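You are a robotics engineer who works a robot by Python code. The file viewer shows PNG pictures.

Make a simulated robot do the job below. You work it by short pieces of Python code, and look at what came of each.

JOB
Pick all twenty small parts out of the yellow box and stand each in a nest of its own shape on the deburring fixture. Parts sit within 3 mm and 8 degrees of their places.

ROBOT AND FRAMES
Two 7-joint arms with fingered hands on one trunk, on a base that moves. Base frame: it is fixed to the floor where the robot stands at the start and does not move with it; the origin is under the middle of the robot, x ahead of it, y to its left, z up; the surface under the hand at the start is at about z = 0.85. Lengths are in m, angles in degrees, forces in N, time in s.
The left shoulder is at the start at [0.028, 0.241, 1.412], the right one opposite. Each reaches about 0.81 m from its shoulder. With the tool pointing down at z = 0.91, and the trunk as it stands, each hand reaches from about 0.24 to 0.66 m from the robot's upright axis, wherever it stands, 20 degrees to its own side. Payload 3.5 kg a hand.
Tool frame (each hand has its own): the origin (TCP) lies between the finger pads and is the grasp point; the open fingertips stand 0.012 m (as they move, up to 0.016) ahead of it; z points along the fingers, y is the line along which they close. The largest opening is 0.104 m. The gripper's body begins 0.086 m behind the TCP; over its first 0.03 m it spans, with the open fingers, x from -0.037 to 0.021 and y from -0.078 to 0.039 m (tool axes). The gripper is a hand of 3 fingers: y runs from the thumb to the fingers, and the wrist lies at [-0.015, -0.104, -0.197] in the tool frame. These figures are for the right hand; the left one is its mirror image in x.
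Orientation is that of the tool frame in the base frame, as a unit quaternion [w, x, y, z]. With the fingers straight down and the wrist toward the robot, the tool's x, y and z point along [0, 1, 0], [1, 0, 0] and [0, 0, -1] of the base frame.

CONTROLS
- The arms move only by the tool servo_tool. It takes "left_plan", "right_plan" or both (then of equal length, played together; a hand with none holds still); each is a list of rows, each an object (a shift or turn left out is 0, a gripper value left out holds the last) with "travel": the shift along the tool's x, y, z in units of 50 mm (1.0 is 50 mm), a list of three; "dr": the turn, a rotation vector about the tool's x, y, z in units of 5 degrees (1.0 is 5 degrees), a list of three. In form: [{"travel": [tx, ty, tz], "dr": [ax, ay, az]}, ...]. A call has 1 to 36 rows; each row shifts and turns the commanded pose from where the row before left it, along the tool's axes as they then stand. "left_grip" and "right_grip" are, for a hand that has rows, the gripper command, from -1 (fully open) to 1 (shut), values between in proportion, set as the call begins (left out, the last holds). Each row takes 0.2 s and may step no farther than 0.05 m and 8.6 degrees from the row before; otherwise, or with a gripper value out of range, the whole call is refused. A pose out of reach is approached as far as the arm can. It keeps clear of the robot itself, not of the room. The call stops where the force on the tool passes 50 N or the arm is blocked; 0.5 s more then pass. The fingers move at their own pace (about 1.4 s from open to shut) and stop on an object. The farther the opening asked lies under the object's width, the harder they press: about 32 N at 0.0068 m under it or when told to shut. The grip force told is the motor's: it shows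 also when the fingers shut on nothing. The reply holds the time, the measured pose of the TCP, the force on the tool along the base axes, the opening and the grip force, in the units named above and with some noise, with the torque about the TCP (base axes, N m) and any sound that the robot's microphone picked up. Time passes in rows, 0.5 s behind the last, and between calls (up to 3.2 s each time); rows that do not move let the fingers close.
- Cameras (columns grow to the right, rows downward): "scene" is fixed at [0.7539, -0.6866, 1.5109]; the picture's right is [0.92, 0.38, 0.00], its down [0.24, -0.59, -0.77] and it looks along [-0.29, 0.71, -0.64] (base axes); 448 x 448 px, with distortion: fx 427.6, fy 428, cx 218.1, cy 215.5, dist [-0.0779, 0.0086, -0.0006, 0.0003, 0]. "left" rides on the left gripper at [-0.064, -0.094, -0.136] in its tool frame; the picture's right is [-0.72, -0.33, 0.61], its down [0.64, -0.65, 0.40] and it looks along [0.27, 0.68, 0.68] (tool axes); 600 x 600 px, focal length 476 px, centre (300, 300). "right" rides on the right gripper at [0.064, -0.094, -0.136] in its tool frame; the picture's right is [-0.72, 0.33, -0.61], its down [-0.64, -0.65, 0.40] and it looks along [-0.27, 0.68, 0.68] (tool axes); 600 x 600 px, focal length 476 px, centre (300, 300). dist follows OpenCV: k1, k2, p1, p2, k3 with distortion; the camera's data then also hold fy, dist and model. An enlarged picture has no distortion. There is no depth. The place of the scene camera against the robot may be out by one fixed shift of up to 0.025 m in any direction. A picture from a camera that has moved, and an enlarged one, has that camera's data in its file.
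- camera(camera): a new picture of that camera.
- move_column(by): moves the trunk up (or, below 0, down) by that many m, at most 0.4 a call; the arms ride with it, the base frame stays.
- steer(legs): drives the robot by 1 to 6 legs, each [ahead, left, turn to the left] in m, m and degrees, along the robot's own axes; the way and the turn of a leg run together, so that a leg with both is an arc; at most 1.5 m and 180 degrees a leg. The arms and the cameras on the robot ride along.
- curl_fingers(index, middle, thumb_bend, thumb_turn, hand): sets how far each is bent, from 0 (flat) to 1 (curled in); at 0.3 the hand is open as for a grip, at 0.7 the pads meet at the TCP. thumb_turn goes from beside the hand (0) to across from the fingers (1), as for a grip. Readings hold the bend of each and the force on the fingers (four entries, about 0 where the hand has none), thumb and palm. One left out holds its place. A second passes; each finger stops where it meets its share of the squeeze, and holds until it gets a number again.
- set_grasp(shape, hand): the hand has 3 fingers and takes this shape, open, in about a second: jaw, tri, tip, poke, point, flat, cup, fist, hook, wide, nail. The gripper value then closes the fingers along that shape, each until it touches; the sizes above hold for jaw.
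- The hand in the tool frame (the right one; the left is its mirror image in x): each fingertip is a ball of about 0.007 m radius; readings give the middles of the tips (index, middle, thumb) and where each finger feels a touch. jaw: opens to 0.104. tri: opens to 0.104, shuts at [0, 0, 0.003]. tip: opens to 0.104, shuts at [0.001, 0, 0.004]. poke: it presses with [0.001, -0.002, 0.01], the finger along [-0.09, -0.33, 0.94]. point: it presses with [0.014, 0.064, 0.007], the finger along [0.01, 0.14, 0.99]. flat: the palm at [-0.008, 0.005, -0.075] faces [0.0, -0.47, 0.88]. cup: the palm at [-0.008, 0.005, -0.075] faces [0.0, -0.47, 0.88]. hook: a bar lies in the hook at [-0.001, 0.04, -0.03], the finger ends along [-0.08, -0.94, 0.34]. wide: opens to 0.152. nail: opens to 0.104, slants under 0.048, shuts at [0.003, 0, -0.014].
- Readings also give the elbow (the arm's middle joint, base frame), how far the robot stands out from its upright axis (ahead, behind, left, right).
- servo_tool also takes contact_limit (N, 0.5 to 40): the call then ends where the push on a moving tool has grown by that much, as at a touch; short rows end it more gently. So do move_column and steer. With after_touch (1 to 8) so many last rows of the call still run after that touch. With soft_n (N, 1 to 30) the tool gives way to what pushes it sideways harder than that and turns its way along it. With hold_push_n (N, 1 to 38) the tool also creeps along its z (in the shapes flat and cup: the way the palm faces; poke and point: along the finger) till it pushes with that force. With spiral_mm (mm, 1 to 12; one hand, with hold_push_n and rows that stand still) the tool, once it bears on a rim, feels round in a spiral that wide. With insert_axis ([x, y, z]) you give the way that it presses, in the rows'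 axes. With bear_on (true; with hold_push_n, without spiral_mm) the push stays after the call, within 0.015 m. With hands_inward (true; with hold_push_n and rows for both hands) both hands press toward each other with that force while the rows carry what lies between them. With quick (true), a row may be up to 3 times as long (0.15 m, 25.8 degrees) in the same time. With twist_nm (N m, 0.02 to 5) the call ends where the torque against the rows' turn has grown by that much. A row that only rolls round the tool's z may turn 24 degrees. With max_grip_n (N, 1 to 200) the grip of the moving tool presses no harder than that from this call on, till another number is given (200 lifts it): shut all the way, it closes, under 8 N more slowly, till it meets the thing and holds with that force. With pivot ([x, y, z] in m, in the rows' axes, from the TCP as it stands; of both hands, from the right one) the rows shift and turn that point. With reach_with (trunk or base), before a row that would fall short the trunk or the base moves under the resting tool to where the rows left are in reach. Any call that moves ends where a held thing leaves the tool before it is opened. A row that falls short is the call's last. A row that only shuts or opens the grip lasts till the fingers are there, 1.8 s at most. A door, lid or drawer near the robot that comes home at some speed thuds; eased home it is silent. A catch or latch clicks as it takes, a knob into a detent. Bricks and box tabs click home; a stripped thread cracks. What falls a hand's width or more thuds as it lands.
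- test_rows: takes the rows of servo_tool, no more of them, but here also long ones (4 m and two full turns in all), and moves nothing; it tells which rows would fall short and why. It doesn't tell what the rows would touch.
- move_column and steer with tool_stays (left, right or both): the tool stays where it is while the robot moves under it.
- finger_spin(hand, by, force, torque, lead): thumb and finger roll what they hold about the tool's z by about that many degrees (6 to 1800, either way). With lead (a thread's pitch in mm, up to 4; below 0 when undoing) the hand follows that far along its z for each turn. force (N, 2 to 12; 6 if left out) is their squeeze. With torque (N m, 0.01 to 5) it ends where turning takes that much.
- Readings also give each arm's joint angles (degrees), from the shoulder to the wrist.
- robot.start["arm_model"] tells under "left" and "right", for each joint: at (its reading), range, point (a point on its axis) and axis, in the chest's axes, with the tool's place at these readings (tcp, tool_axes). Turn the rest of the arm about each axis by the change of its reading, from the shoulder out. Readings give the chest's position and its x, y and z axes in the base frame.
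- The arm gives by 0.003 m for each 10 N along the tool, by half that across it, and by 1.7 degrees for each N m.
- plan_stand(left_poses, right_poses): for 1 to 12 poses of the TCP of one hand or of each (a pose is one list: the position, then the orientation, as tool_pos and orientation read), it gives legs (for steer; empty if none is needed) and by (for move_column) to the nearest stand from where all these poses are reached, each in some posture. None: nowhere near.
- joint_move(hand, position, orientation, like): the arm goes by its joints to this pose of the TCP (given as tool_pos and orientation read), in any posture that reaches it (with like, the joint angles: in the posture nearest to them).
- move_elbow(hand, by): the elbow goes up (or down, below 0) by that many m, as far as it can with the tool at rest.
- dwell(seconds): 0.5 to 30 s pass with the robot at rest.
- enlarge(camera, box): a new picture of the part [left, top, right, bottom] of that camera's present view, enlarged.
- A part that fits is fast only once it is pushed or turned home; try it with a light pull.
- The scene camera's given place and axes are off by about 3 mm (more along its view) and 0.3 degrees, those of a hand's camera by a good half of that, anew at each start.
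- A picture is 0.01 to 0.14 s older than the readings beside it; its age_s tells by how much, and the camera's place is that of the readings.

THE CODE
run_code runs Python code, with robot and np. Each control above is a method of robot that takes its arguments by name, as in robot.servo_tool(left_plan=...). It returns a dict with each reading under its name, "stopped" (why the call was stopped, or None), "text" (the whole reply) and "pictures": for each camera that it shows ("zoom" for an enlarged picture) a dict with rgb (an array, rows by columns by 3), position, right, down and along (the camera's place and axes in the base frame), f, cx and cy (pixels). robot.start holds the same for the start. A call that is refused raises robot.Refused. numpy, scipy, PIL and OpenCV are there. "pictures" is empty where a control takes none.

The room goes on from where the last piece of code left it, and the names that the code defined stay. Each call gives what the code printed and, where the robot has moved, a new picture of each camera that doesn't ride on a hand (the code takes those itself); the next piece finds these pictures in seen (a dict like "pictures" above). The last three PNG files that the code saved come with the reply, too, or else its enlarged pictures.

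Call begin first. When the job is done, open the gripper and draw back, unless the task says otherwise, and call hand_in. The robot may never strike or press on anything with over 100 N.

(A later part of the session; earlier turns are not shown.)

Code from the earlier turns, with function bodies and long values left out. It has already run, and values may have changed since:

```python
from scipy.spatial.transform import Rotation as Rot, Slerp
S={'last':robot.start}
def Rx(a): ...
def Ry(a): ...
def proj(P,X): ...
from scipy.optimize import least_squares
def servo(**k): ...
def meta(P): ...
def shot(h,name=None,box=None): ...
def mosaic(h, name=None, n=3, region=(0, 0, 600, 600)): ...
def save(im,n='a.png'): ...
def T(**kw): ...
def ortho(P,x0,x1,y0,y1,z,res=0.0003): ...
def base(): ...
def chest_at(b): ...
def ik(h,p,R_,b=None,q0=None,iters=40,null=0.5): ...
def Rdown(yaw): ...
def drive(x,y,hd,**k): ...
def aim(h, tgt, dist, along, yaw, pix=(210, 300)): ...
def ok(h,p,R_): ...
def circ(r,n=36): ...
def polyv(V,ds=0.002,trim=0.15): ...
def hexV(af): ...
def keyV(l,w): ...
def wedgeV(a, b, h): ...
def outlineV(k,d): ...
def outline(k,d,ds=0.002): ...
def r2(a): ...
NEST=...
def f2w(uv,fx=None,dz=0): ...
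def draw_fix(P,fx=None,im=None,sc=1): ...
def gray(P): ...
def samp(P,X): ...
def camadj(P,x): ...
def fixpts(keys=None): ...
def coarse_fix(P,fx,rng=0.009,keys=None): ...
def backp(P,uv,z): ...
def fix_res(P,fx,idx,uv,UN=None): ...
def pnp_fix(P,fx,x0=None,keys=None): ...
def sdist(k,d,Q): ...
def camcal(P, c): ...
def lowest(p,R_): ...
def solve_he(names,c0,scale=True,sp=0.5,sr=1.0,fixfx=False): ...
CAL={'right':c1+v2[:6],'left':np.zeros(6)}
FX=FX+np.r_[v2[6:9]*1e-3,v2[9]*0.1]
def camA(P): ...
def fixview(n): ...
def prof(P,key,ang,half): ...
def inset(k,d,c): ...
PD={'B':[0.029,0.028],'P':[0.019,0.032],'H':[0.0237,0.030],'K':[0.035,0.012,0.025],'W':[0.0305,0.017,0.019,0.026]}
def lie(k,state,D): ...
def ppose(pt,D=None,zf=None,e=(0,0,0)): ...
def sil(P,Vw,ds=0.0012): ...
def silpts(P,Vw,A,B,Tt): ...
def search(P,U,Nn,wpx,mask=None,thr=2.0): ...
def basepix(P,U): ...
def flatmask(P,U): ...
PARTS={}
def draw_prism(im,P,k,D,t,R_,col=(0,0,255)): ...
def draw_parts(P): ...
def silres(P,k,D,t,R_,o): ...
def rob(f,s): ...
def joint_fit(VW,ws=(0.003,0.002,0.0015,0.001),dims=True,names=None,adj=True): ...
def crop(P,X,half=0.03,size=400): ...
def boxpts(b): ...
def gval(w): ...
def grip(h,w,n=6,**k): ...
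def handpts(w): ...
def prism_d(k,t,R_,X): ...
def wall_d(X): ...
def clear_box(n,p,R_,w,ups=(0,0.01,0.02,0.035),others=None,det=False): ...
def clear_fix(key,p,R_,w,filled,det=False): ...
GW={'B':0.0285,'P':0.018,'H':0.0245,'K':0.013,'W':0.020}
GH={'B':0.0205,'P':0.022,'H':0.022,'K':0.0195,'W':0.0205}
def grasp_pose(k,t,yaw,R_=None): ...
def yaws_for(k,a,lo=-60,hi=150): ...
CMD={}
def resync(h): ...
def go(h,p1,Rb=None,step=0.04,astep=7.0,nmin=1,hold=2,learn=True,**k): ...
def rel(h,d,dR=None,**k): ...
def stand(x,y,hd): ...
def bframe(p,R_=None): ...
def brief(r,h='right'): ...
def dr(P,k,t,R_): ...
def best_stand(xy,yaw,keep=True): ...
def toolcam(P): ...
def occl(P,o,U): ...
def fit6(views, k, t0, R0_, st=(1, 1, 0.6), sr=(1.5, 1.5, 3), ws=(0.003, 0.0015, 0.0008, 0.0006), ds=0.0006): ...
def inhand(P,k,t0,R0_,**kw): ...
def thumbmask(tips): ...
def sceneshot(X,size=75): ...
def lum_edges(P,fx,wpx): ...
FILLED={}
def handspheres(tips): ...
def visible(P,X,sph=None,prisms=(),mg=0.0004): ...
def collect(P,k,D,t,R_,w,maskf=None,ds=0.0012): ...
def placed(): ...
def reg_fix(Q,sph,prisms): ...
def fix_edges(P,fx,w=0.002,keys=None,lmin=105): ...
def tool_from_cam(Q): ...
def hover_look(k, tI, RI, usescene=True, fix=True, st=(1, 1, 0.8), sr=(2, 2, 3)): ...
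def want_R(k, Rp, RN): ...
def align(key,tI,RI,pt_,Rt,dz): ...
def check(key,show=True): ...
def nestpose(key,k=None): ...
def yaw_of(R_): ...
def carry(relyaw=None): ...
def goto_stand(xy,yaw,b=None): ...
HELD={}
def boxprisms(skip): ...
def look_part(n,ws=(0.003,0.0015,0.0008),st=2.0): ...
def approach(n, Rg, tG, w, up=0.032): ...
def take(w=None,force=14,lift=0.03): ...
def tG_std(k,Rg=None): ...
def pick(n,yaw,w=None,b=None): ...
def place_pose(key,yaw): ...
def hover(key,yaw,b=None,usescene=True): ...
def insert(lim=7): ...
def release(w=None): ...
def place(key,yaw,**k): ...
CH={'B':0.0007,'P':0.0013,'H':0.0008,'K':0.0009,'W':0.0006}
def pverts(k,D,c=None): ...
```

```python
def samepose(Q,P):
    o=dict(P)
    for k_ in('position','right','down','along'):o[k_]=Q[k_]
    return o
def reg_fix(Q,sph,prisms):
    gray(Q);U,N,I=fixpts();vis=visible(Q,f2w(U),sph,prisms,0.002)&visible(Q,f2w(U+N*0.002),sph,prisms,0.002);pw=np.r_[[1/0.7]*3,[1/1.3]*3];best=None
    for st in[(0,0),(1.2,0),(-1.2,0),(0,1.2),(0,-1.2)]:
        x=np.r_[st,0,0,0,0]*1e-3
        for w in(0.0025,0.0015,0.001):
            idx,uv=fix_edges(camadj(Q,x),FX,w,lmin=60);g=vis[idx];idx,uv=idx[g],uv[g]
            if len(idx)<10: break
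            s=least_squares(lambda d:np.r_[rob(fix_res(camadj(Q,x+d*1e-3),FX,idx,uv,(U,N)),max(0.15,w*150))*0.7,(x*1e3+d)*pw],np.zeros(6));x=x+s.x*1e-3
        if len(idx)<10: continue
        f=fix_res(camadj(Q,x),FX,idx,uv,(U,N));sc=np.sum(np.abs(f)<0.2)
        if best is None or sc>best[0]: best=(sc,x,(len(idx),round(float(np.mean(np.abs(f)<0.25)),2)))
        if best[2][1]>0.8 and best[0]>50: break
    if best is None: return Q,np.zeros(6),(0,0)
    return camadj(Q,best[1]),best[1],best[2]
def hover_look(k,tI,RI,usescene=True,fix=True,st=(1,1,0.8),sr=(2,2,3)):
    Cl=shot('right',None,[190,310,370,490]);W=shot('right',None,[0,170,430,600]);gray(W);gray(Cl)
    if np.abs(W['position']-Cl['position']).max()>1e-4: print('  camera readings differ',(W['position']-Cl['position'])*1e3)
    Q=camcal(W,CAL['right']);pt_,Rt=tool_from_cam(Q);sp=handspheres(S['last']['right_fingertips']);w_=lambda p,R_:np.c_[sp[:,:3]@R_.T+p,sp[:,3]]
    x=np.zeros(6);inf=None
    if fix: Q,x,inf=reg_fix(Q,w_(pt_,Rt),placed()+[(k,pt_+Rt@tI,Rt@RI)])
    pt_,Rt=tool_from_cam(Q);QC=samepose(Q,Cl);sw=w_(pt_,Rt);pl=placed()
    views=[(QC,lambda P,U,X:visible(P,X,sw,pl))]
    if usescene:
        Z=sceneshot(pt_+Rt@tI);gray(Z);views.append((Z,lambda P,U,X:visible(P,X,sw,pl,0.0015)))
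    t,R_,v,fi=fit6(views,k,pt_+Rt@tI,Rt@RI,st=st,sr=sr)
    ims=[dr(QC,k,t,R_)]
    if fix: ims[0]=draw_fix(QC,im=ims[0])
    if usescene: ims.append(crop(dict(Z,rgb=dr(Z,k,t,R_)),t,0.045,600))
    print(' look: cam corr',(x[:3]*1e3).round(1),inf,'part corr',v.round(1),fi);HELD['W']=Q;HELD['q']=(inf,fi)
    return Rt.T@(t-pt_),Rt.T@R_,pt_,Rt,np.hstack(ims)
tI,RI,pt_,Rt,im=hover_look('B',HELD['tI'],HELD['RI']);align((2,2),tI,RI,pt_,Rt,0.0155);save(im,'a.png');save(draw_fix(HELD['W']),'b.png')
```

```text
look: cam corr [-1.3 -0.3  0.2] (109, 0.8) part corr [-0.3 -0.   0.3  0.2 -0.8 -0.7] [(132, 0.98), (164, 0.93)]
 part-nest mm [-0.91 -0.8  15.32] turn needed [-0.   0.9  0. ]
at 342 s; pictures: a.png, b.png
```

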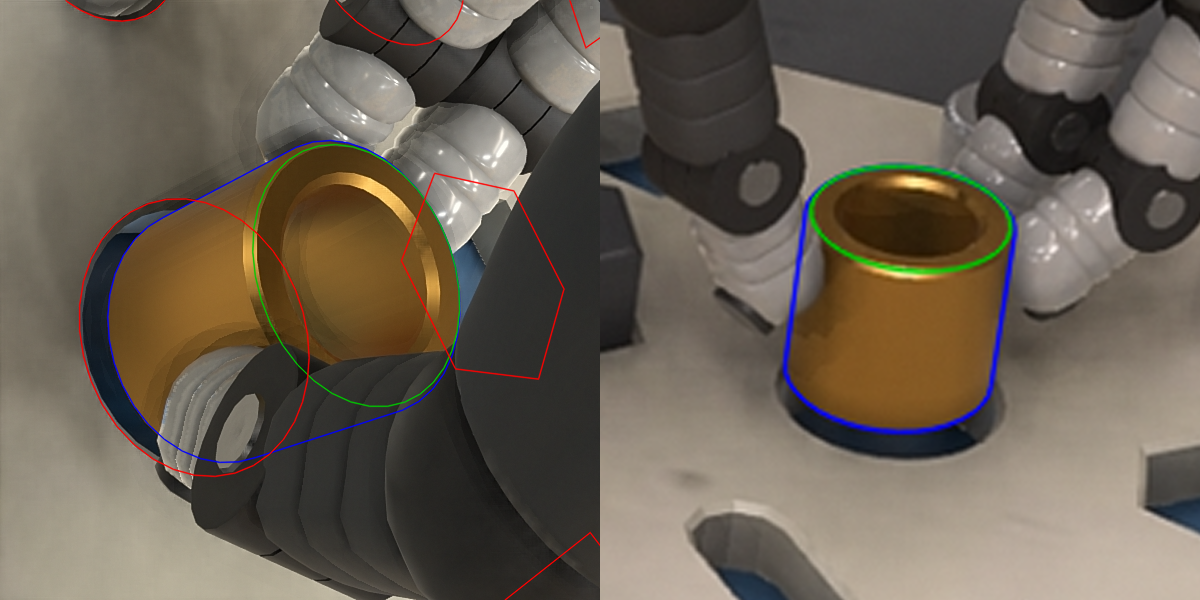

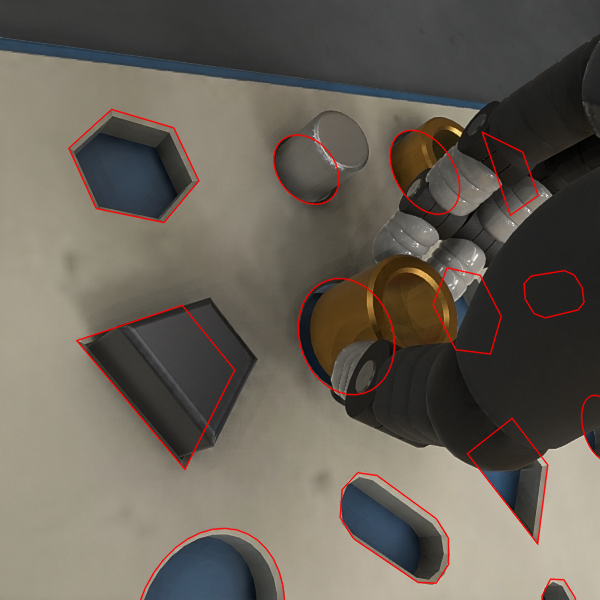

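```python
def settle(key,usescene=True,first=True):
    k=HELD['k']
    for it in range(4):
        tI,RI,pt_,Rt,im=hover_look(k,HELD['tI'],HELD['RI'],usescene,st=(1,1,0.7) if it==0 and first else (0.5,0.5,0.4),sr=(3,3,3));HELD.update(tI=tI,RI=RI)
        d,dR,e,rv=align(key,tI,RI,pt_,Rt,0.0155);good=np.abs(e[:2]).max()<0.6 and np.abs(rv).max()<1.2 and it>0
        assert np.abs(e[:2]).max()<6 and np.abs(rv).max()<14
        r=rel('right',d,dR,hold=4)
        if good: break
    HELD['key']=key;HELD['ptrue']=pt_+d;save(im,'b.png');return good
def hover(key,yaw,b=None,usescene=True):
    k=HELD['k'];assert NEST[key]['k']==k and key not in FILLED
    pp,Rt=place_pose(key,yaw);yw=yaw_of(Rt);print(' place yaw',round(yw,1),'clear',clear_fix(key,pp,Rt,GW[k]+0.007,list(FILLED),det=True));assert abs(yw-yaw)<32
    goto_stand(pp,yw,b)
    if CMD['right'][0][2]<0.97: rel('right',[0,0,0.98-CMD['right'][0][2]],step=0.025,hold=0)
    top=np.r_[pp[:2],0.97];assert ok('right',top,Rt)
    r=go('right',top,Rt,hold=1);assert not r['stopped'] and not r.get('off')
    assert ok('right',pp,Rt)
    r=go('right',pp+[0,0,0.021],Rt,step=0.015,hold=4);assert not r['stopped'] and not r.get('off');brief(r)
    return settle(key,usescene)
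def check(key,show=True):
    k=NEST[key]['k'];tN,RN=nestpose(key);sp=handspheres(S['last']['right_fingertips'])
    Q=camcal(shot('right'),CAL['right']);uv=proj(Q,tN)[0];b=np.clip(np.round(uv-70),0,460).astype(int);Cl=shot('right',None,[b[0],b[1],b[0]+140,b[1]+140])
    W=shot('right',None,[0,170,430,600]);Q=camcal(W,CAL['right']);pt_,Rt=tool_from_cam(Q);sw=np.c_[sp[:,:3]@Rt.T+pt_,sp[:,3]]
    Q,x,inf=reg_fix(Q,sw,placed());QC=samepose(Q,Cl);Z=sceneshot(tN);gray(QC);gray(Z)
    pl=[(NEST[q]['k'],)+nestpose(q) for q in FILLED if q!=key];above=lambda X:X[:,2]>FX[2]+0.0008
    t,R_,v,fi=fit6([(QC,lambda P,U,X:visible(P,X,sw,pl)&above(X)),(Z,lambda P,U,X:visible(P,X,sw,pl,0.0015)&above(X))],k,tN,RN,st=(1,1,3),sr=(3,3,3),ws=(0.002,0.001,0.0007))
    print(' seat',key,k,'shift mm',v[:3].round(1),'turn',v[3:].round(1),fi,inf)
    return np.hstack([dr(QC,k,tN,RN),crop(dict(Z,rgb=dr(Z,k,tN,RN)),tN,0.06,600)])
if settle((2,2),first=False) and insert(): release()
```

```text
look: cam corr [-1.3 -0.4  0.2] (111, 0.81) part corr [-0.3 -0.   0.3  0.2 -0.8 -0.6] [(132, 0.98), (164, 0.93)]
 part-nest mm [-0.91 -0.8  15.32] turn needed [-0.   0.9 -0. ]
 look: cam corr [-1.2 -0.  -0.1] (108, 0.81) part corr [ 0.  -0.   0.2 -1.1 -1.4 -0.3] [(132, 0.98), (167, 0.9)]
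 part-nest mm [-0.38  0.63 15.5 ] turn needed [ 0.9  1.3 -0. ]
 look: cam corr [-0.4 -0.5 -0.6] (109, 0.86) part corr [ 0.   0.  -0.1  0.  -0.2  0.2] [(132, 0.97), (166, 0.87)]
 part-nest mm [ 0.71 -0.64 15.13] turn needed [0.4 0.1 0. ]
 look: cam corr [-0.5 -0.4 -0.2] (112, 0.82) part corr [ 0.1 -0.   0.1 -0.1  0.1  0.1] [(131, 0.94), (167, 0.87)]
 part-nest mm [ 0.   -0.05 15.2 ] turn needed [ 0.  -0.2  0. ]
 pos [0.6067, 0.3048, 0.8869] F [-0.14, -0.02, -1.06] w 0.0246 grip 13.7 ff [8.6, 4.8, 0.0, 0.1, 11.9, 0.0] tips [[0.0051, 0.0187, 0.0043], [-0.0102, 0.0206, 0.0036], [0.0005, -0.0193, 0.0018]]
 planned 15.5 went 15.6
 seat (2, 2) B shift mm [0.2 0.4 0.2] turn [-0.1 -0.2 -0.1] [(80, 0.95), (105, 0.94)] (146, 0.8)
7 placed
at 353 s; pictures: scene, b.png, c.png
```

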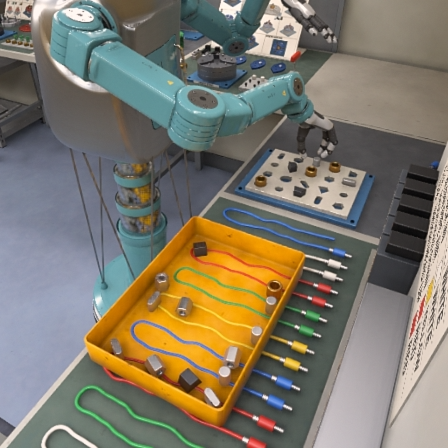

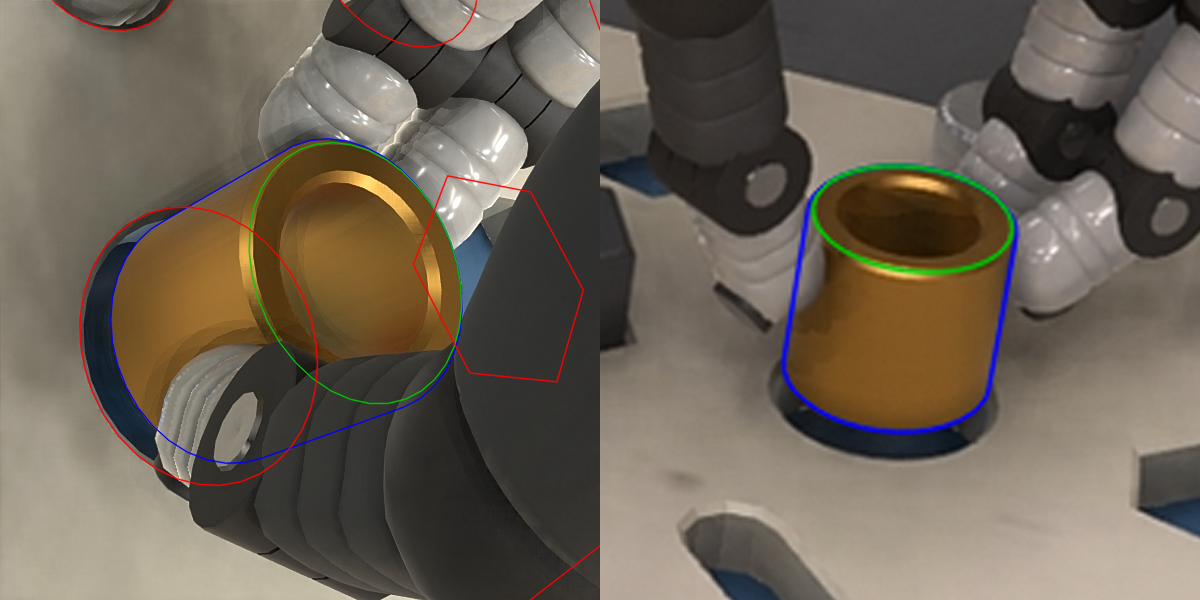

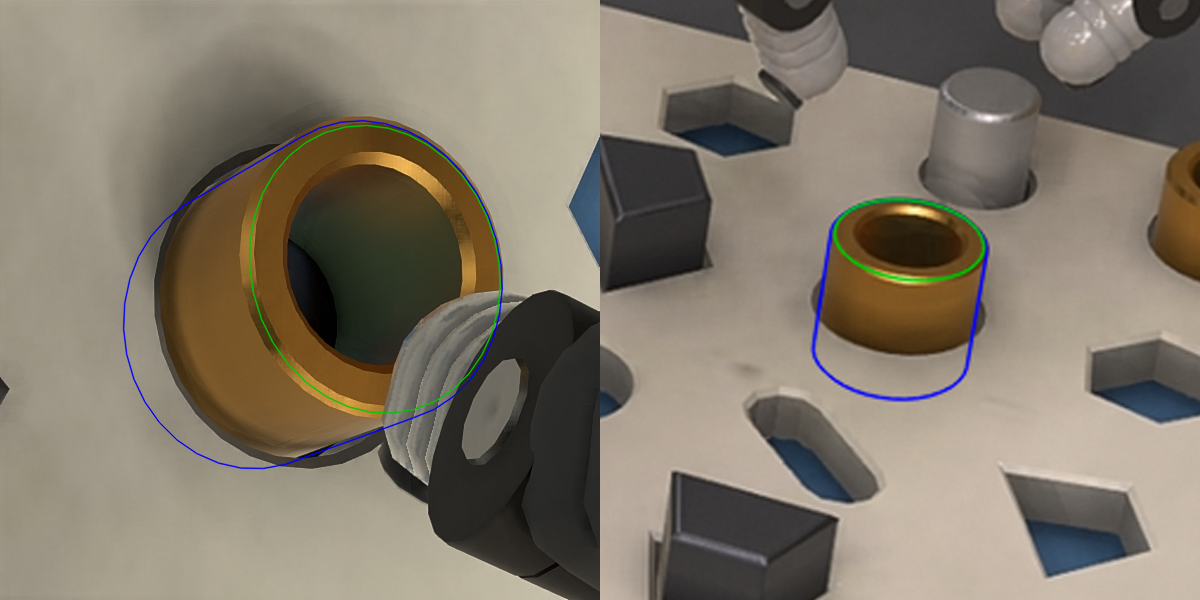

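```python
def Rtilt(yaw,pitch,roll): return Rdown(yaw)@Rx(pitch)@Ry(roll)
def search_grasp(n,others=None,top=6,mg=0.010,lo=-70,hi=150):
    pt=PARTS[n];k=pt['k'];t,Rp=ppose(pt);out=[]
    ys=yaws_for(k,pt['a'],lo,hi) if k not in'BP' else list(range(lo,hi+1,10))
    for y in ys:
        for pi in range(-35,36,5):
            for ro in range(-20,21,10):
                Rg=Rtilt(y,pi,ro);tG=tG_std(k,Rg);w=GW[k]/np.cos(np.radians(pi)) if k not in 'BP' else GW[k]/np.cos(np.radians(pi))
                w+=0.014*(1/np.cos(np.radians(pi))-1)+mg
                c,wh=clear_box(n,t-Rg@tG,Rg,w,det=True,others=others);out.append((min(c,6)-0.12*abs(pi)-0.12*abs(ro),y,pi,ro,round(c,1),wh))
    out.sort(reverse=True);return [o[1:] for o in out[:top]]
for n in ['H1','K1','K3','K4','P2','P1','B2','P3']:
    print(n,[(float(a),b,c,float(d),e) for a,b,c,d,e in search_grasp(n,top=5)])
print('with the lying parts gone')
oth=['H1','K1','K3','K4','P2','P1','B2','P3']
for n in ['K3','K4','P3']:
    print(n,[(float(a),b,c,float(d),e) for a,b,c,d,e in search_grasp(n,oth,top=5)])
```

```text
H1 [(67.4, 0, 20, 5.6, 'wall'), (67.4, 0, 10, 3.9, 'wall'), (67.4, 5, 20, 5.6, 'wall'), (67.4, -5, 20, 5.5, 'wall'), (67.4, 5, 10, 4.3, 'wall')]
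K1 [(-5.1, 20, 0, 3.0, 'H2'), (-5.1, 20, 10, 4.1, 'wall'), (-5.1, 15, 0, 2.1, 'wall'), (-5.1, 20, 20, 4.0, 'wall'), (-5.1, 15, 10, 2.1, 'wall')]
K3 [(51.3, 30, 0, 6.8, 'wall'), (51.3, 25, 0, 5.2, 'wall'), (51.3, 25, -10, 6.6, 'wall'), (51.3, 35, 0, 8.4, 'wall'), (51.3, 20, -10, 5.1, 'wall')]
K4 [(56.0, 5, -10, -5.7, 'P3'), (56.0, 0, -20, -5.9, 'wall'), (56.0, 0, -10, -7.6, 'wall'), (56.0, 5, 0, -8.6, 'wall'), (56.0, 10, -10, -7.6, 'P3')]
P2 [(100.0, 0, -20, 4.0, 'wall'), (100.0, 0, -10, 2.7, 'wall'), (100.0, 5, -10, 3.1, 'wall'), (100.0, 10, -10, 3.5, 'wall'), (100.0, -5, -20, 4.0, 'wall')]
P1 [(90.0, -30, 0, 2.5, 'B2'), (90.0, -25, 0, 1.0, 'B2'), (100.0, -10, 0, -1.0, 'B2'), (100.0, -25, -10, 1.8, 'B2'), (100.0, -20, -10, 1.1, 'B2')]
B2 [(70.0, 0, -10, 5.1, 'wall'), (70.0, 0, -20, 6.1, 'P1'), (70.0, -5, -10, 5.0, 'P1'), (70.0, 5, -20, 6.1, 'P1'), (70.0, -5, -20, 6.0, 'P1')]
P3 [(50.0, -35, 0, 1.3, 'K4'), (50.0, -25, -10, 1.3, 'H3'), (50.0, -30, 0, 0.6, 'wall'), (100.0, -15, 0, -1.2, 'H3'), (60.0, -15, 0, -1.5, 'H3')]
with the lying parts gone
K3 [(51.3, 30, 0, 6.8, 'wall'), (51.3, 25, 0, 5.2, 'wall'), (51.3, 25, -10, 6.6, 'wall'), (51.3, 35, 0, 8.4, 'wall'), (51.3, 20, -10, 5.1, 'wall')]
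K4 [(56.0, 5, -10, -5.7, 'P3'), (56.0, 0, -20, -5.9, 'wall'), (56.0, 0, -10, -7.6, 'wall'), (56.0, 5, 0, -8.6, 'wall'), (56.0, 10, -10, -7.6, 'P3')]
P3 [(110.0, 0, 0, 6.4, 'wall'), (100.0, 0, 0, 6.4, 'K4'), (110.0, 5, 0, 7.9, 'wall'), (100.0, 5, 0, 7.9, 'K4'), (90.0, 5, 0, 5.7, 'K4')]
at 353 s; pictures: none, as the robot has not moved
```

```python
def pick(n,yaw,pitch=0,roll=0,w=None,b=None,dy=0,dh=0):
    k=PARTS[n]['k'];goto_stand(PARTS[n]['xy'],yaw,b);Rg=Rtilt(yaw,pitch,roll);c=np.cos(np.radians(pitch))
    w0=(GW[k]+0.014)/c-0.014
    a=approach(n,Rg,tG_std(k,Rg)+[0,dy,0]-Rg.T@[0,0,dh],w0+0.011 if w is None else w);save(a,'a.png')
    assert np.abs(HELD['v'][:2]).max()<2.5 and HELD['fi'][0][1]>0.5
    b=take()
    if b is not None: save(np.hstack([a,b]),'a.png')
    return b is not None
def settle(key,usescene=True,first=True):
    k=HELD['k']
    for it in range(4):
        tI,RI,pt_,Rt,im=hover_look(k,HELD['tI'],HELD['RI'],usescene,st=(1,1,0.7) if it==0 and first else (0.5,0.5,0.4),sr=(3,3,3));HELD.update(tI=tI,RI=RI)
        d,dR,e,rv=align(key,tI,RI,pt_,Rt,0.0155);good=np.abs(e[:2]).max()<0.7 and np.abs(rv).max()<1.4 and it>0
        assert np.abs(e[:2]).max()<6 and np.abs(rv).max()<14
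        if it>0: d[:2]*=0.7;dR=Rot.from_rotvec(np.radians(rv)*0.7).as_matrix()
        r=rel('right',d,dR,hold=4)
        if good: break
    HELD['key']=key;HELD['ptrue']=pt_+d;save(im,'b.png');return good
if pick('H1',67.4,0,15,w=0.034):
    pp,Rt=place_pose((0,1),25);print(clear_fix((0,1),pp,Rt,0.032,list(FILLED),det=True),yaw_of(Rt))
```

```text
stand [0.0753 0.2505 0.3   ]
 clearance (np.float64(5.303764565712649), 'wall')
 part H1 corr [-1.6 -0.3 -0.4  0.1] [(130, 0.67)] tool-cmd [-0.3  0.1 -2.2]
 pos [0.4185, -0.1905, 0.8802] F [-0.14, 0.18, 0.01] w 0.0211 grip 10.2 ff [4.6, 3.2, 0.0, 0.0, 7.8, 0.0] tips [[0.0063, 0.0175, 0.0027], [-0.0114, 0.017, 0.0036], [0.0003, -0.0183, 0.003]]
 pos [0.4194, -0.1908, 0.9095] F [-0.63, 0.06, -0.65] w 0.0183 grip 14.2 ff [5.4, 6.5, 0.1, 0.0, 11.4, 0.1] tips [[0.0059, 0.0139, 0.0029], [-0.0124, 0.0156, 0.0041], [0.0014, -0.0162, 0.0031]]
 in hand corr [-0.6  1.7 -0.1 -0.5  4.6 -4.3] [(104, 0.61)]
(np.float64(19.111734064480704), (1, 2)) 20.935607527187717
at 369 s; pictures: scene, a.png
```

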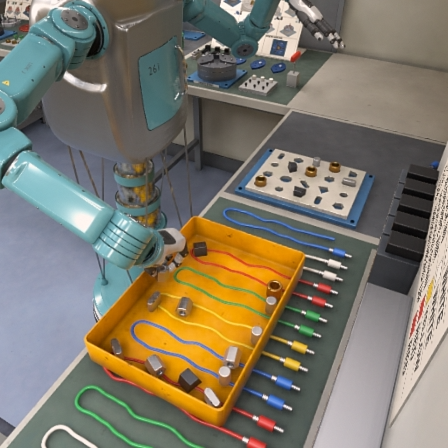

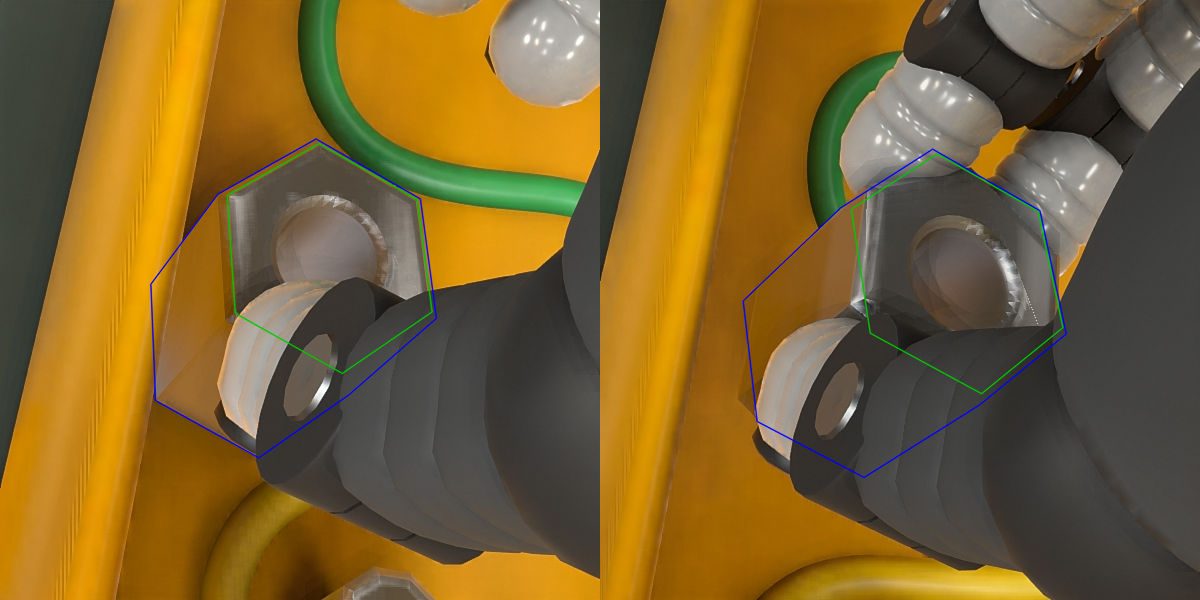

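```python
def inner(P,k,D,t,R_,ds):
    V=pverts(k,D);n=len(V)//4;Vw=V@R_.T+t;c=R_.T@(P['position']-t);O=V[n:2*n,:2];E=np.roll(O,-1,0)-O;Nn=np.c_[E[:,1],-E[:,0]];Nn/=np.linalg.norm(Nn,axis=1)[:,None]
    fr=((c[:2]-O)*Nn).sum(1)/np.linalg.norm(c)>0.12;segs=[];top=c[2]>D[-1]/2+0.02;bot=c[2]<-D[-1]/2-0.02
    for i in range(n):
        j=(i+1)%n
        if k in'HW' and fr[i] and fr[j]: segs.append((n+j,2*n+j))
        if fr[i] and top: segs+=[(2*n+i,2*n+j)] if k=='B' else [(3*n+i,3*n+j)]
        if fr[i] and bot: segs+=[(n+i,n+j)] if k=='B' else [(i,j)]
    uv=proj(P,Vw);A=[];B=[];Tt=[];N2=[]
    for a,b in segs:
        e=uv[b]-uv[a];m=max(1,int(np.linalg.norm(V[a]-V[b])/ds/1.5))
        for s in (np.arange(m)+0.5)/m: A.append(a);B.append(b);Tt.append(s);N2.append(np.array([e[1],-e[0]])/np.linalg.norm(e))
    return np.array(A,int),np.array(B,int),np.array(Tt),np.array(N2).reshape(-1,2)
INNER=[True]
def collect(P,k,D,t,R_,w,maskf=None,ds=0.0012):
    Vw=pverts(k,D)@R_.T+t
    if ((Vw-P['position'])@P['along']).min()<0.03: return None
    A,B,Tt,Nn,ppm=sil(P,Vw,ds)
    if INNER[0] and k in 'HW':
        a,b,c,d=inner(P,k,D,t,R_,ds);A=np.r_[A,a];B=np.r_[B,b];Tt=np.r_[Tt,c];Nn=np.vstack([Nn,d])
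    U=silpts(P,Vw,A,B,Tt);X=Vw[A]*(1-Tt[:,None])+Vw[B]*Tt[:,None]
    E,good=search(P,U,Nn,max(w*ppm,1.5),maskf(P,U,X) if maskf else flatmask(P,U),thr=1.2)
    if good.sum()<8: return None
    return A[good],B[good],Tt[good],Nn[good],E[good],ppm
_fit6=fit6
def fitms(views,k,t0,R0_,starts,**kw):
    out=[]
    for rv in starts:
        Rs=R0_@Rot.from_rotvec(np.radians(rv)).as_matrix()
        try: t,R_,v,fi=_fit6(views,k,t0,Rs,**kw)
        except Exception as ex: continue
        out.append((sum(a*b for a,b in fi),t,R_,fi))
    out.sort(key=lambda o:-o[0])
    for o in out[:4]: print('  cand',int(o[0]),((o[1]-t0)*1e3).round(1),np.degrees(Rot.from_matrix(R0_.T@o[2]).as_rotvec()).round(1),o[3])
    sc,t,R_,fi=out[0];return t,R_,np.r_[(t-t0)*1e3,np.degrees(Rot.from_matrix(R_@R0_.T).as_rotvec())],fi
def ms_look(starts,fix=True,usescene=True,st=(2,2,1.5),sr=(6,6,8)):
    global fit6
    fit6=lambda views,k,t,R_,**kw:fitms(views,k,t,R_,starts,**kw)
    try: tI,RI,pt_,Rt,im=hover_look(HELD['k'],HELD['tI'],HELD['RI'],usescene,fix,st=st,sr=sr)
    finally: fit6=_fit6
    HELD.update(tI=tI,RI=RI);return im
Rg=Rtilt(67.4,0,15);HELD['RI']=Rg.T@ppose(PARTS['H1'])[1];HELD['tI']=tG_std('H',Rg)
pp,Rt=place_pose((0,1),25);goto_stand(pp,25)
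r=go('right',np.r_[pp[:2],0.97],Rt,hold=1);r=go('right',pp+[0,0,0.035],Rt,step=0.015,hold=4);brief(r)
save(ms_look([(0,0,a) for a in range(-30,30,10)]))
```

```text
stand [-0.015   0.2476 -0.3   ]
 pos [0.5018, 0.2617, 0.9229] F [0.07, -0.11, -1.0] w 0.0189 grip 13.6 ff [4.5, 8.9, 0.0, 0.0, 12.2, 0.0] tips [[0.0061, 0.0131, 0.0036], [-0.0121, 0.0161, 0.0038], [0.0002, -0.0163, 0.003]]
  cand 276 [ 2.  -1.6 -1. ] [  0.9   6.  -13.2] [(134, 0.78), (236, 0.73)]
  cand 275 [ 2.  -1.6 -1. ] [  1.    5.9 -13.3] [(134, 0.81), (211, 0.79)]
  cand 250 [ 2.1 -1.4 -1.2] [ -0.4   5.4 -13.8] [(137, 0.64), (226, 0.72)]
  cand 121 [ 0.7 -1.6 -0.2] [  3.6   0.9 -28.1] [(124, 0.5), (139, 0.43)]
 look: cam corr [ 0.1 -1.   1.4] (155, 0.83) part corr [  2.   -1.6  -1.    4.2   4.5 -13.2] [(134, 0.78), (236, 0.73)]
at 378 s; pictures: scene, a.png
```

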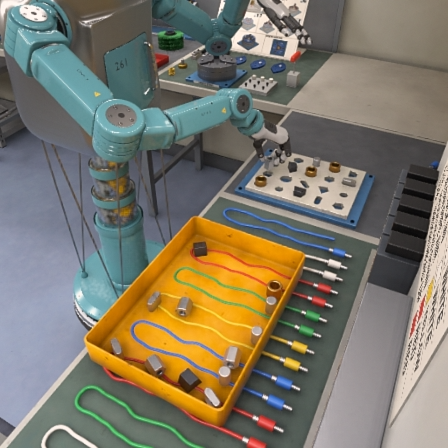

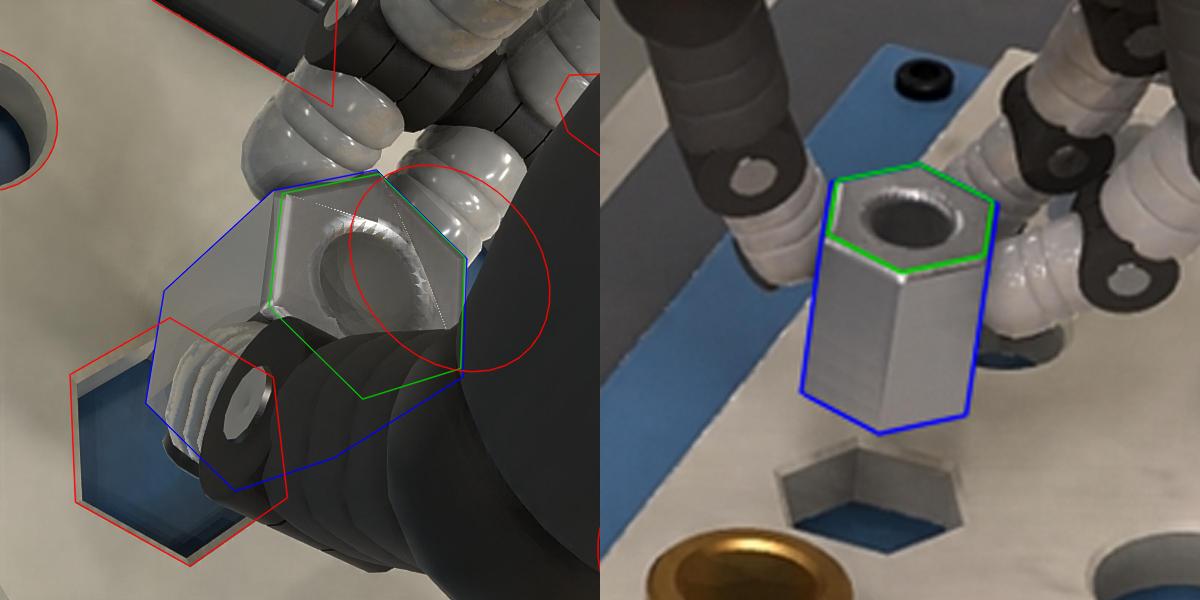

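```python
pp,Rt=place_pose((0,1),35);print(yaw_of(Rt),clear_fix((0,1),pp,Rt,0.032,list(FILLED),det=True))
assert ok('right',pp,Rt)
r=go('right',pp+[0,0,0.021],Rt,step=0.008,astep=4,hold=4)
if settle((0,1)) and insert(): release()
```

```text
38.34094269621803 (np.float64(19.033641768985657), (0, 0))
 look: cam corr [0.1 0.5 1. ] (124, 0.86) part corr [ 0.  -0.   0.1  0.6  0.8 -0.2] [(135, 0.89), (253, 0.82)]
 part-nest mm [ 0.39 -1.17 20.18] turn needed [-0.6 -0.6  0.1]
 look: cam corr [-0.6 -0.6 -0.1] (123, 0.85) part corr [ 0.   0.  -0.1 -0.1 -0.   0.1] [(136, 0.89), (249, 0.82)]
 part-nest mm [ 0.02  0.53 15.62] turn needed [0.3 0.1 0.1]
 pos [0.4993, 0.2623, 0.8896] F [-0.02, -0.13, -1.16] w 0.0189 grip 13.9 ff [4.5, 8.9, 0.0, 0.0, 12.4, 0.0] tips [[0.0061, 0.0131, 0.0036], [-0.0121, 0.0154, 0.0029], [0.0002, -0.0163, 0.003]]
 planned 15.5 went 15.0
 seat (0, 1) H shift mm [ 0.3 -0.5 -0.1] turn [ 0.1 -0.1 -0. ] [(97, 0.77), (182, 0.77)] (127, 0.8)
8 placed
at 389 s; pictures: scene, b.png, c.png
```

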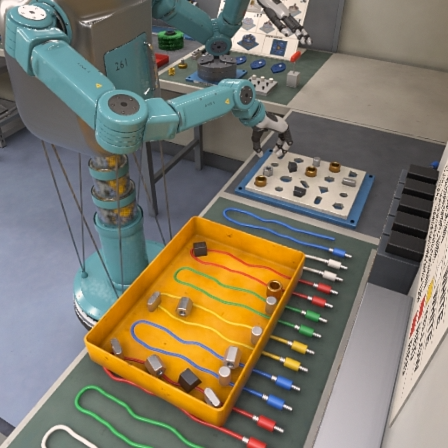

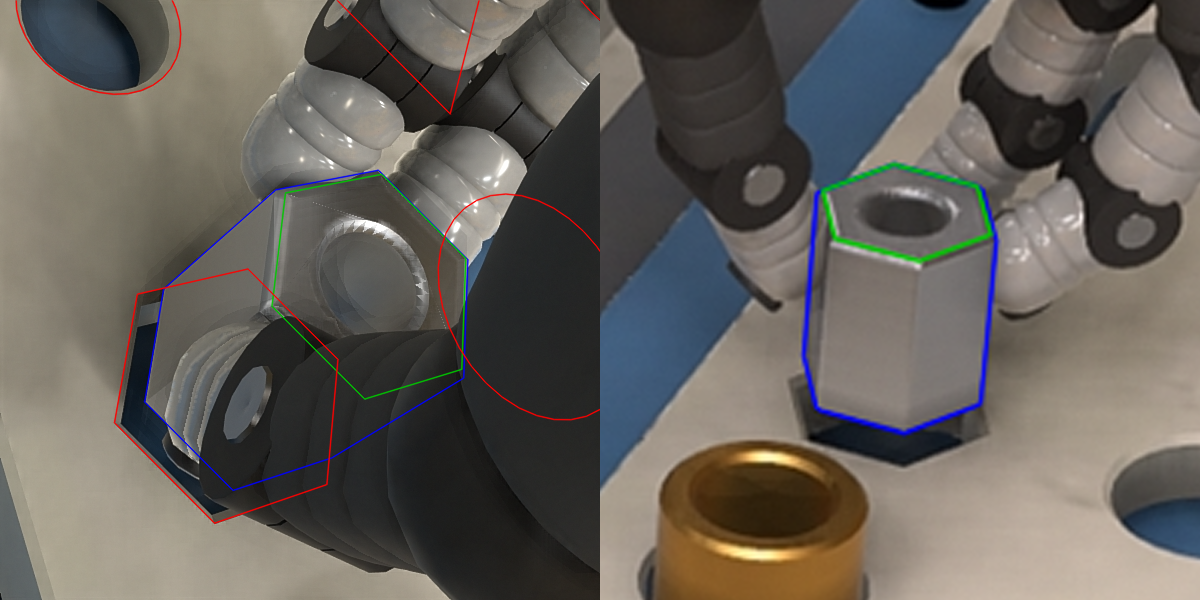

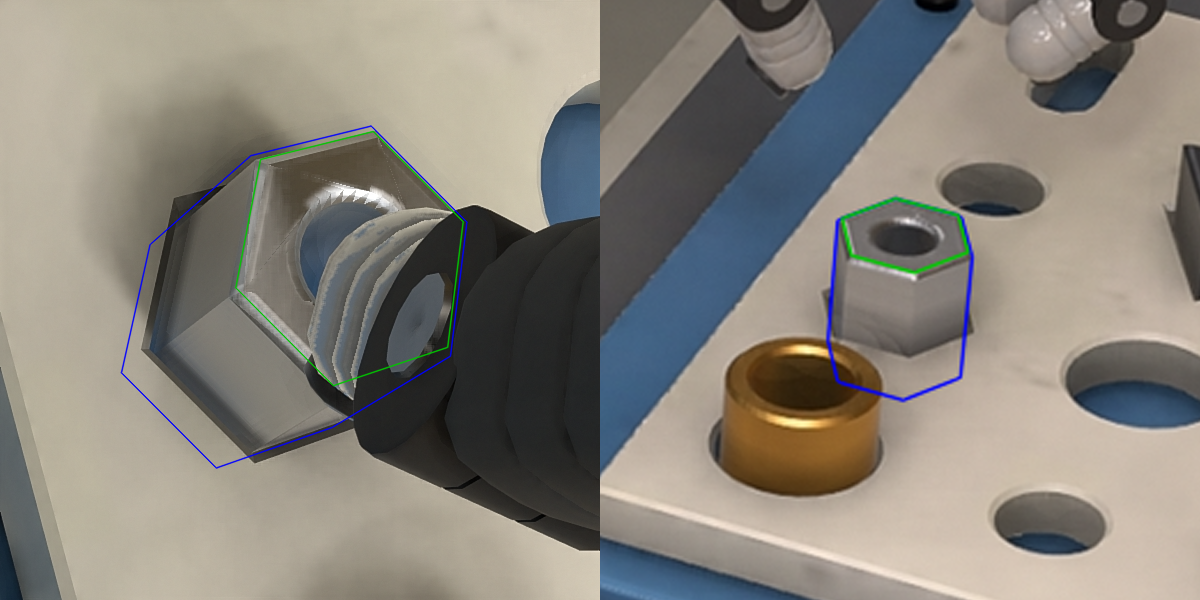

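```python
def best_place(key,yaws):
    o=[]
    for y in yaws:
        pp,Rt=place_pose(key,y);c=clear_fix(key,pp,Rt,GW[HELD['k']]+0.007,list(FILLED),det=True);o.append((round(yaw_of(Rt)),round(c[0],1),c[1]))
    print(' options',o);return o
if pick('B2',70,0,-12,w=0.039):
    o=best_place((1,1),range(20,145,10))
```

```text
stand [0.1059 0.202  0.1   ]
 clearance (np.float64(5.401641475664118), 'P1')
 part B2 corr [-0.   0.3  0.8  0. ] [(188, 0.74)] tool-cmd [-0.2 -0.5  0.1]
 pos [0.6307, -0.1233, 0.8787] F [0.22, 0.05, 0.21] w 0.024 grip 9.9 ff [5.3, 2.5, 0.0, 0.0, 8.2, 0.1] tips [[0.0065, 0.0177, 0.0043], [-0.0108, 0.018, 0.0037], [0.0002, -0.0197, 0.0031]]
 pos [0.6312, -0.1235, 0.9088] F [-0.11, 0.01, -0.59] w 0.024 grip 14.3 ff [8.0, 4.2, 0.0, 0.0, 12.1, 0.0] tips [[0.0063, 0.0166, 0.0032], [-0.0108, 0.018, 0.0037], [-0.0007, -0.0194, 0.0026]]
 in hand corr [-0.4 -0.5 -0.1 -0.1 -0.7  0.1] [(136, 0.99)]
 options [(20, np.float64(2.1), (0, 1)), (30, np.float64(6.0), (0, 1)), (40, np.float64(5.6), (1, 2)), (50, np.float64(-0.1), (1, 2)), (60, np.float64(-5.3), (1, 2)), (70, np.float64(-7.1), (1, 2)), (80, np.float64(-2.3), (1, 2)), (90, np.float64(-2.7), (1, 2)), (100, np.float64(-5.4), (1, 2)), (110, np.float64(-2.3), (1, 2)), (120, np.float64(2.0), (1, 2)), (130, np.float64(4.0), (0, 1)), (140, np.float64(-0.7), (0, 1))]
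at 405 s; pictures: scene, a.png
```

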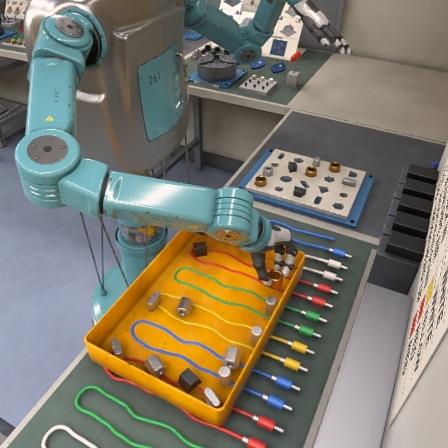

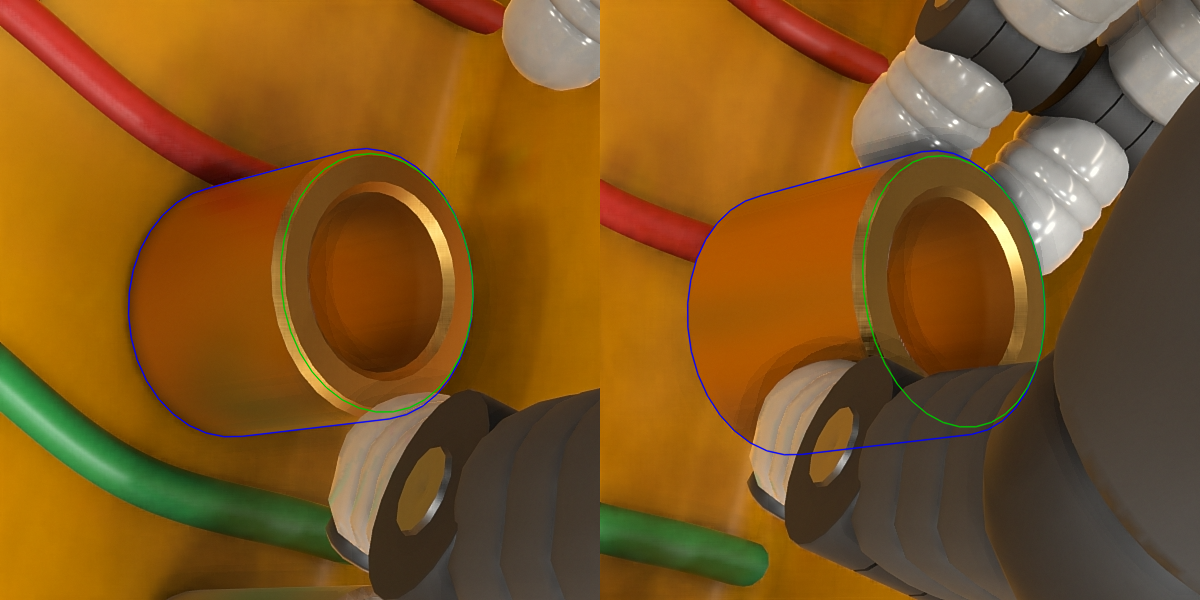

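```python
place((1,1),34)
for n in ['P1','P2']: print(n,[(float(a),b,c,float(d),e) for a,b,c,d,e in search_grasp(n,top=6,lo=70,hi=120)])
for n in ['P1','P2']:
    t,_=ppose(PARTS[n]);print(n,[(y,ro,round(clear_box(n,t-Rtilt(y,0,ro)@tG_std('P',Rtilt(y,0,ro)),Rtilt(y,0,ro),0.028),1)) for y in(85,90,95,100) for ro in(-10,-15,-20)])
```

```text
place yaw 34.0 clear (np.float64(7.891544155319582), (0, 1))
 stand [ 0.0539  0.2497 -0.    ]
 pos [0.5536, 0.2563, 0.9066] F [0.03, -0.14, -0.94] w 0.0236 grip 14.0 ff [8.1, 5.0, 0.0, 0.0, 11.8, 0.0] tips [[0.0063, 0.0166, 0.0032], [-0.0108, 0.018, 0.0037], [-0.001, -0.02, 0.0026]]
 look: cam corr [-0.7 -0.5 -0.8] (162, 0.9) part corr [ 0.7 -0.4 -0.6 -0.9 -0.5 -0.5] [(135, 0.98), (148, 0.97)]
 part-nest mm [ 0.91 -1.72 20.5 ] turn needed [ 0.8  0.8 -0. ]
 look: cam corr [ 0.7 -0.1 -0.1] (150, 0.9) part corr [ 0.  -0.  -0.  -0.   0.1  0.6] [(135, 0.96), (147, 0.95)]
 part-nest mm [-0.01 -0.09 15.87] turn needed [ 0.1 -0.2 -0. ]
 pos [0.5517, 0.259, 0.8879] F [0.81, -0.26, 1.88] w 0.0236 grip 14.0 ff [12.6, 4.7, 0.0, 0.0, 12.3, 0.0] tips [[0.0063, 0.0166, 0.0032], [-0.0108, 0.018, 0.0037], [-0.0006, -0.0205, 0.0023]]
 planned 15.5 went 14.3
 seat (1, 1) B shift mm [-0.2 -0.6  0.2] turn [ 0.1 -0.1  0. ] [(111, 0.98), (104, 0.92)] (232, 0.86)
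9 placed
P1 [(90.0, 0, 0, 5.0, 'wall'), (100.0, 0, -10, 6.7, 'wall'), (90.0, -5, 0, 5.0, 'wall'), (90.0, 5, 0, 5.0, 'wall'), (100.0, 5, -10, 7.1, 'wall'), (100.0, -5, -10, 6.3, 'wall')]
P2 [(100.0, 0, -20, 4.0, 'wall'), (100.0, 0, -10, 2.7, 'wall'), (100.0, 5, -10, 3.1, 'wall'), (100.0, 10, -10, 3.5, 'wall'), (100.0, -5, -20, 4.0, 'wall'), (100.0, 5, -20, 4.0, 'wall')]
P1 [(85, -10, np.float64(3.2)), (85, -15, np.float64(3.4)), (85, -20, np.float64(3.6)), (90, -10, np.float64(5.0)), (90, -15, np.float64(5.1)), (90, -20, np.float64(5.3)), (95, -10, np.float64(6.9)), (95, -15, np.float64(7.0)), (95, -20, np.float64(7.2)), (100, -10, np.float64(6.7)), (100, -15, np.float64(8.0)), (100, -20, np.float64(8.0))]
P2 [(85, -10, np.float64(-0.7)), (85, -15, np.float64(-0.6)), (85, -20, np.float64(-0.4)), (90, -10, np.float64(1.1)), (90, -15, np.float64(1.2)), (90, -20, np.float64(1.4)), (95, -10, np.float64(2.9)), (95, -15, np.float64(3.0)), (95, -20, np.float64(3.2)), (100, -10, np.float64(2.7)), (100, -15, np.float64(4.0)), (100, -20, np.float64(4.0))]
at 423 s; pictures: scene, b.png, c.png
```

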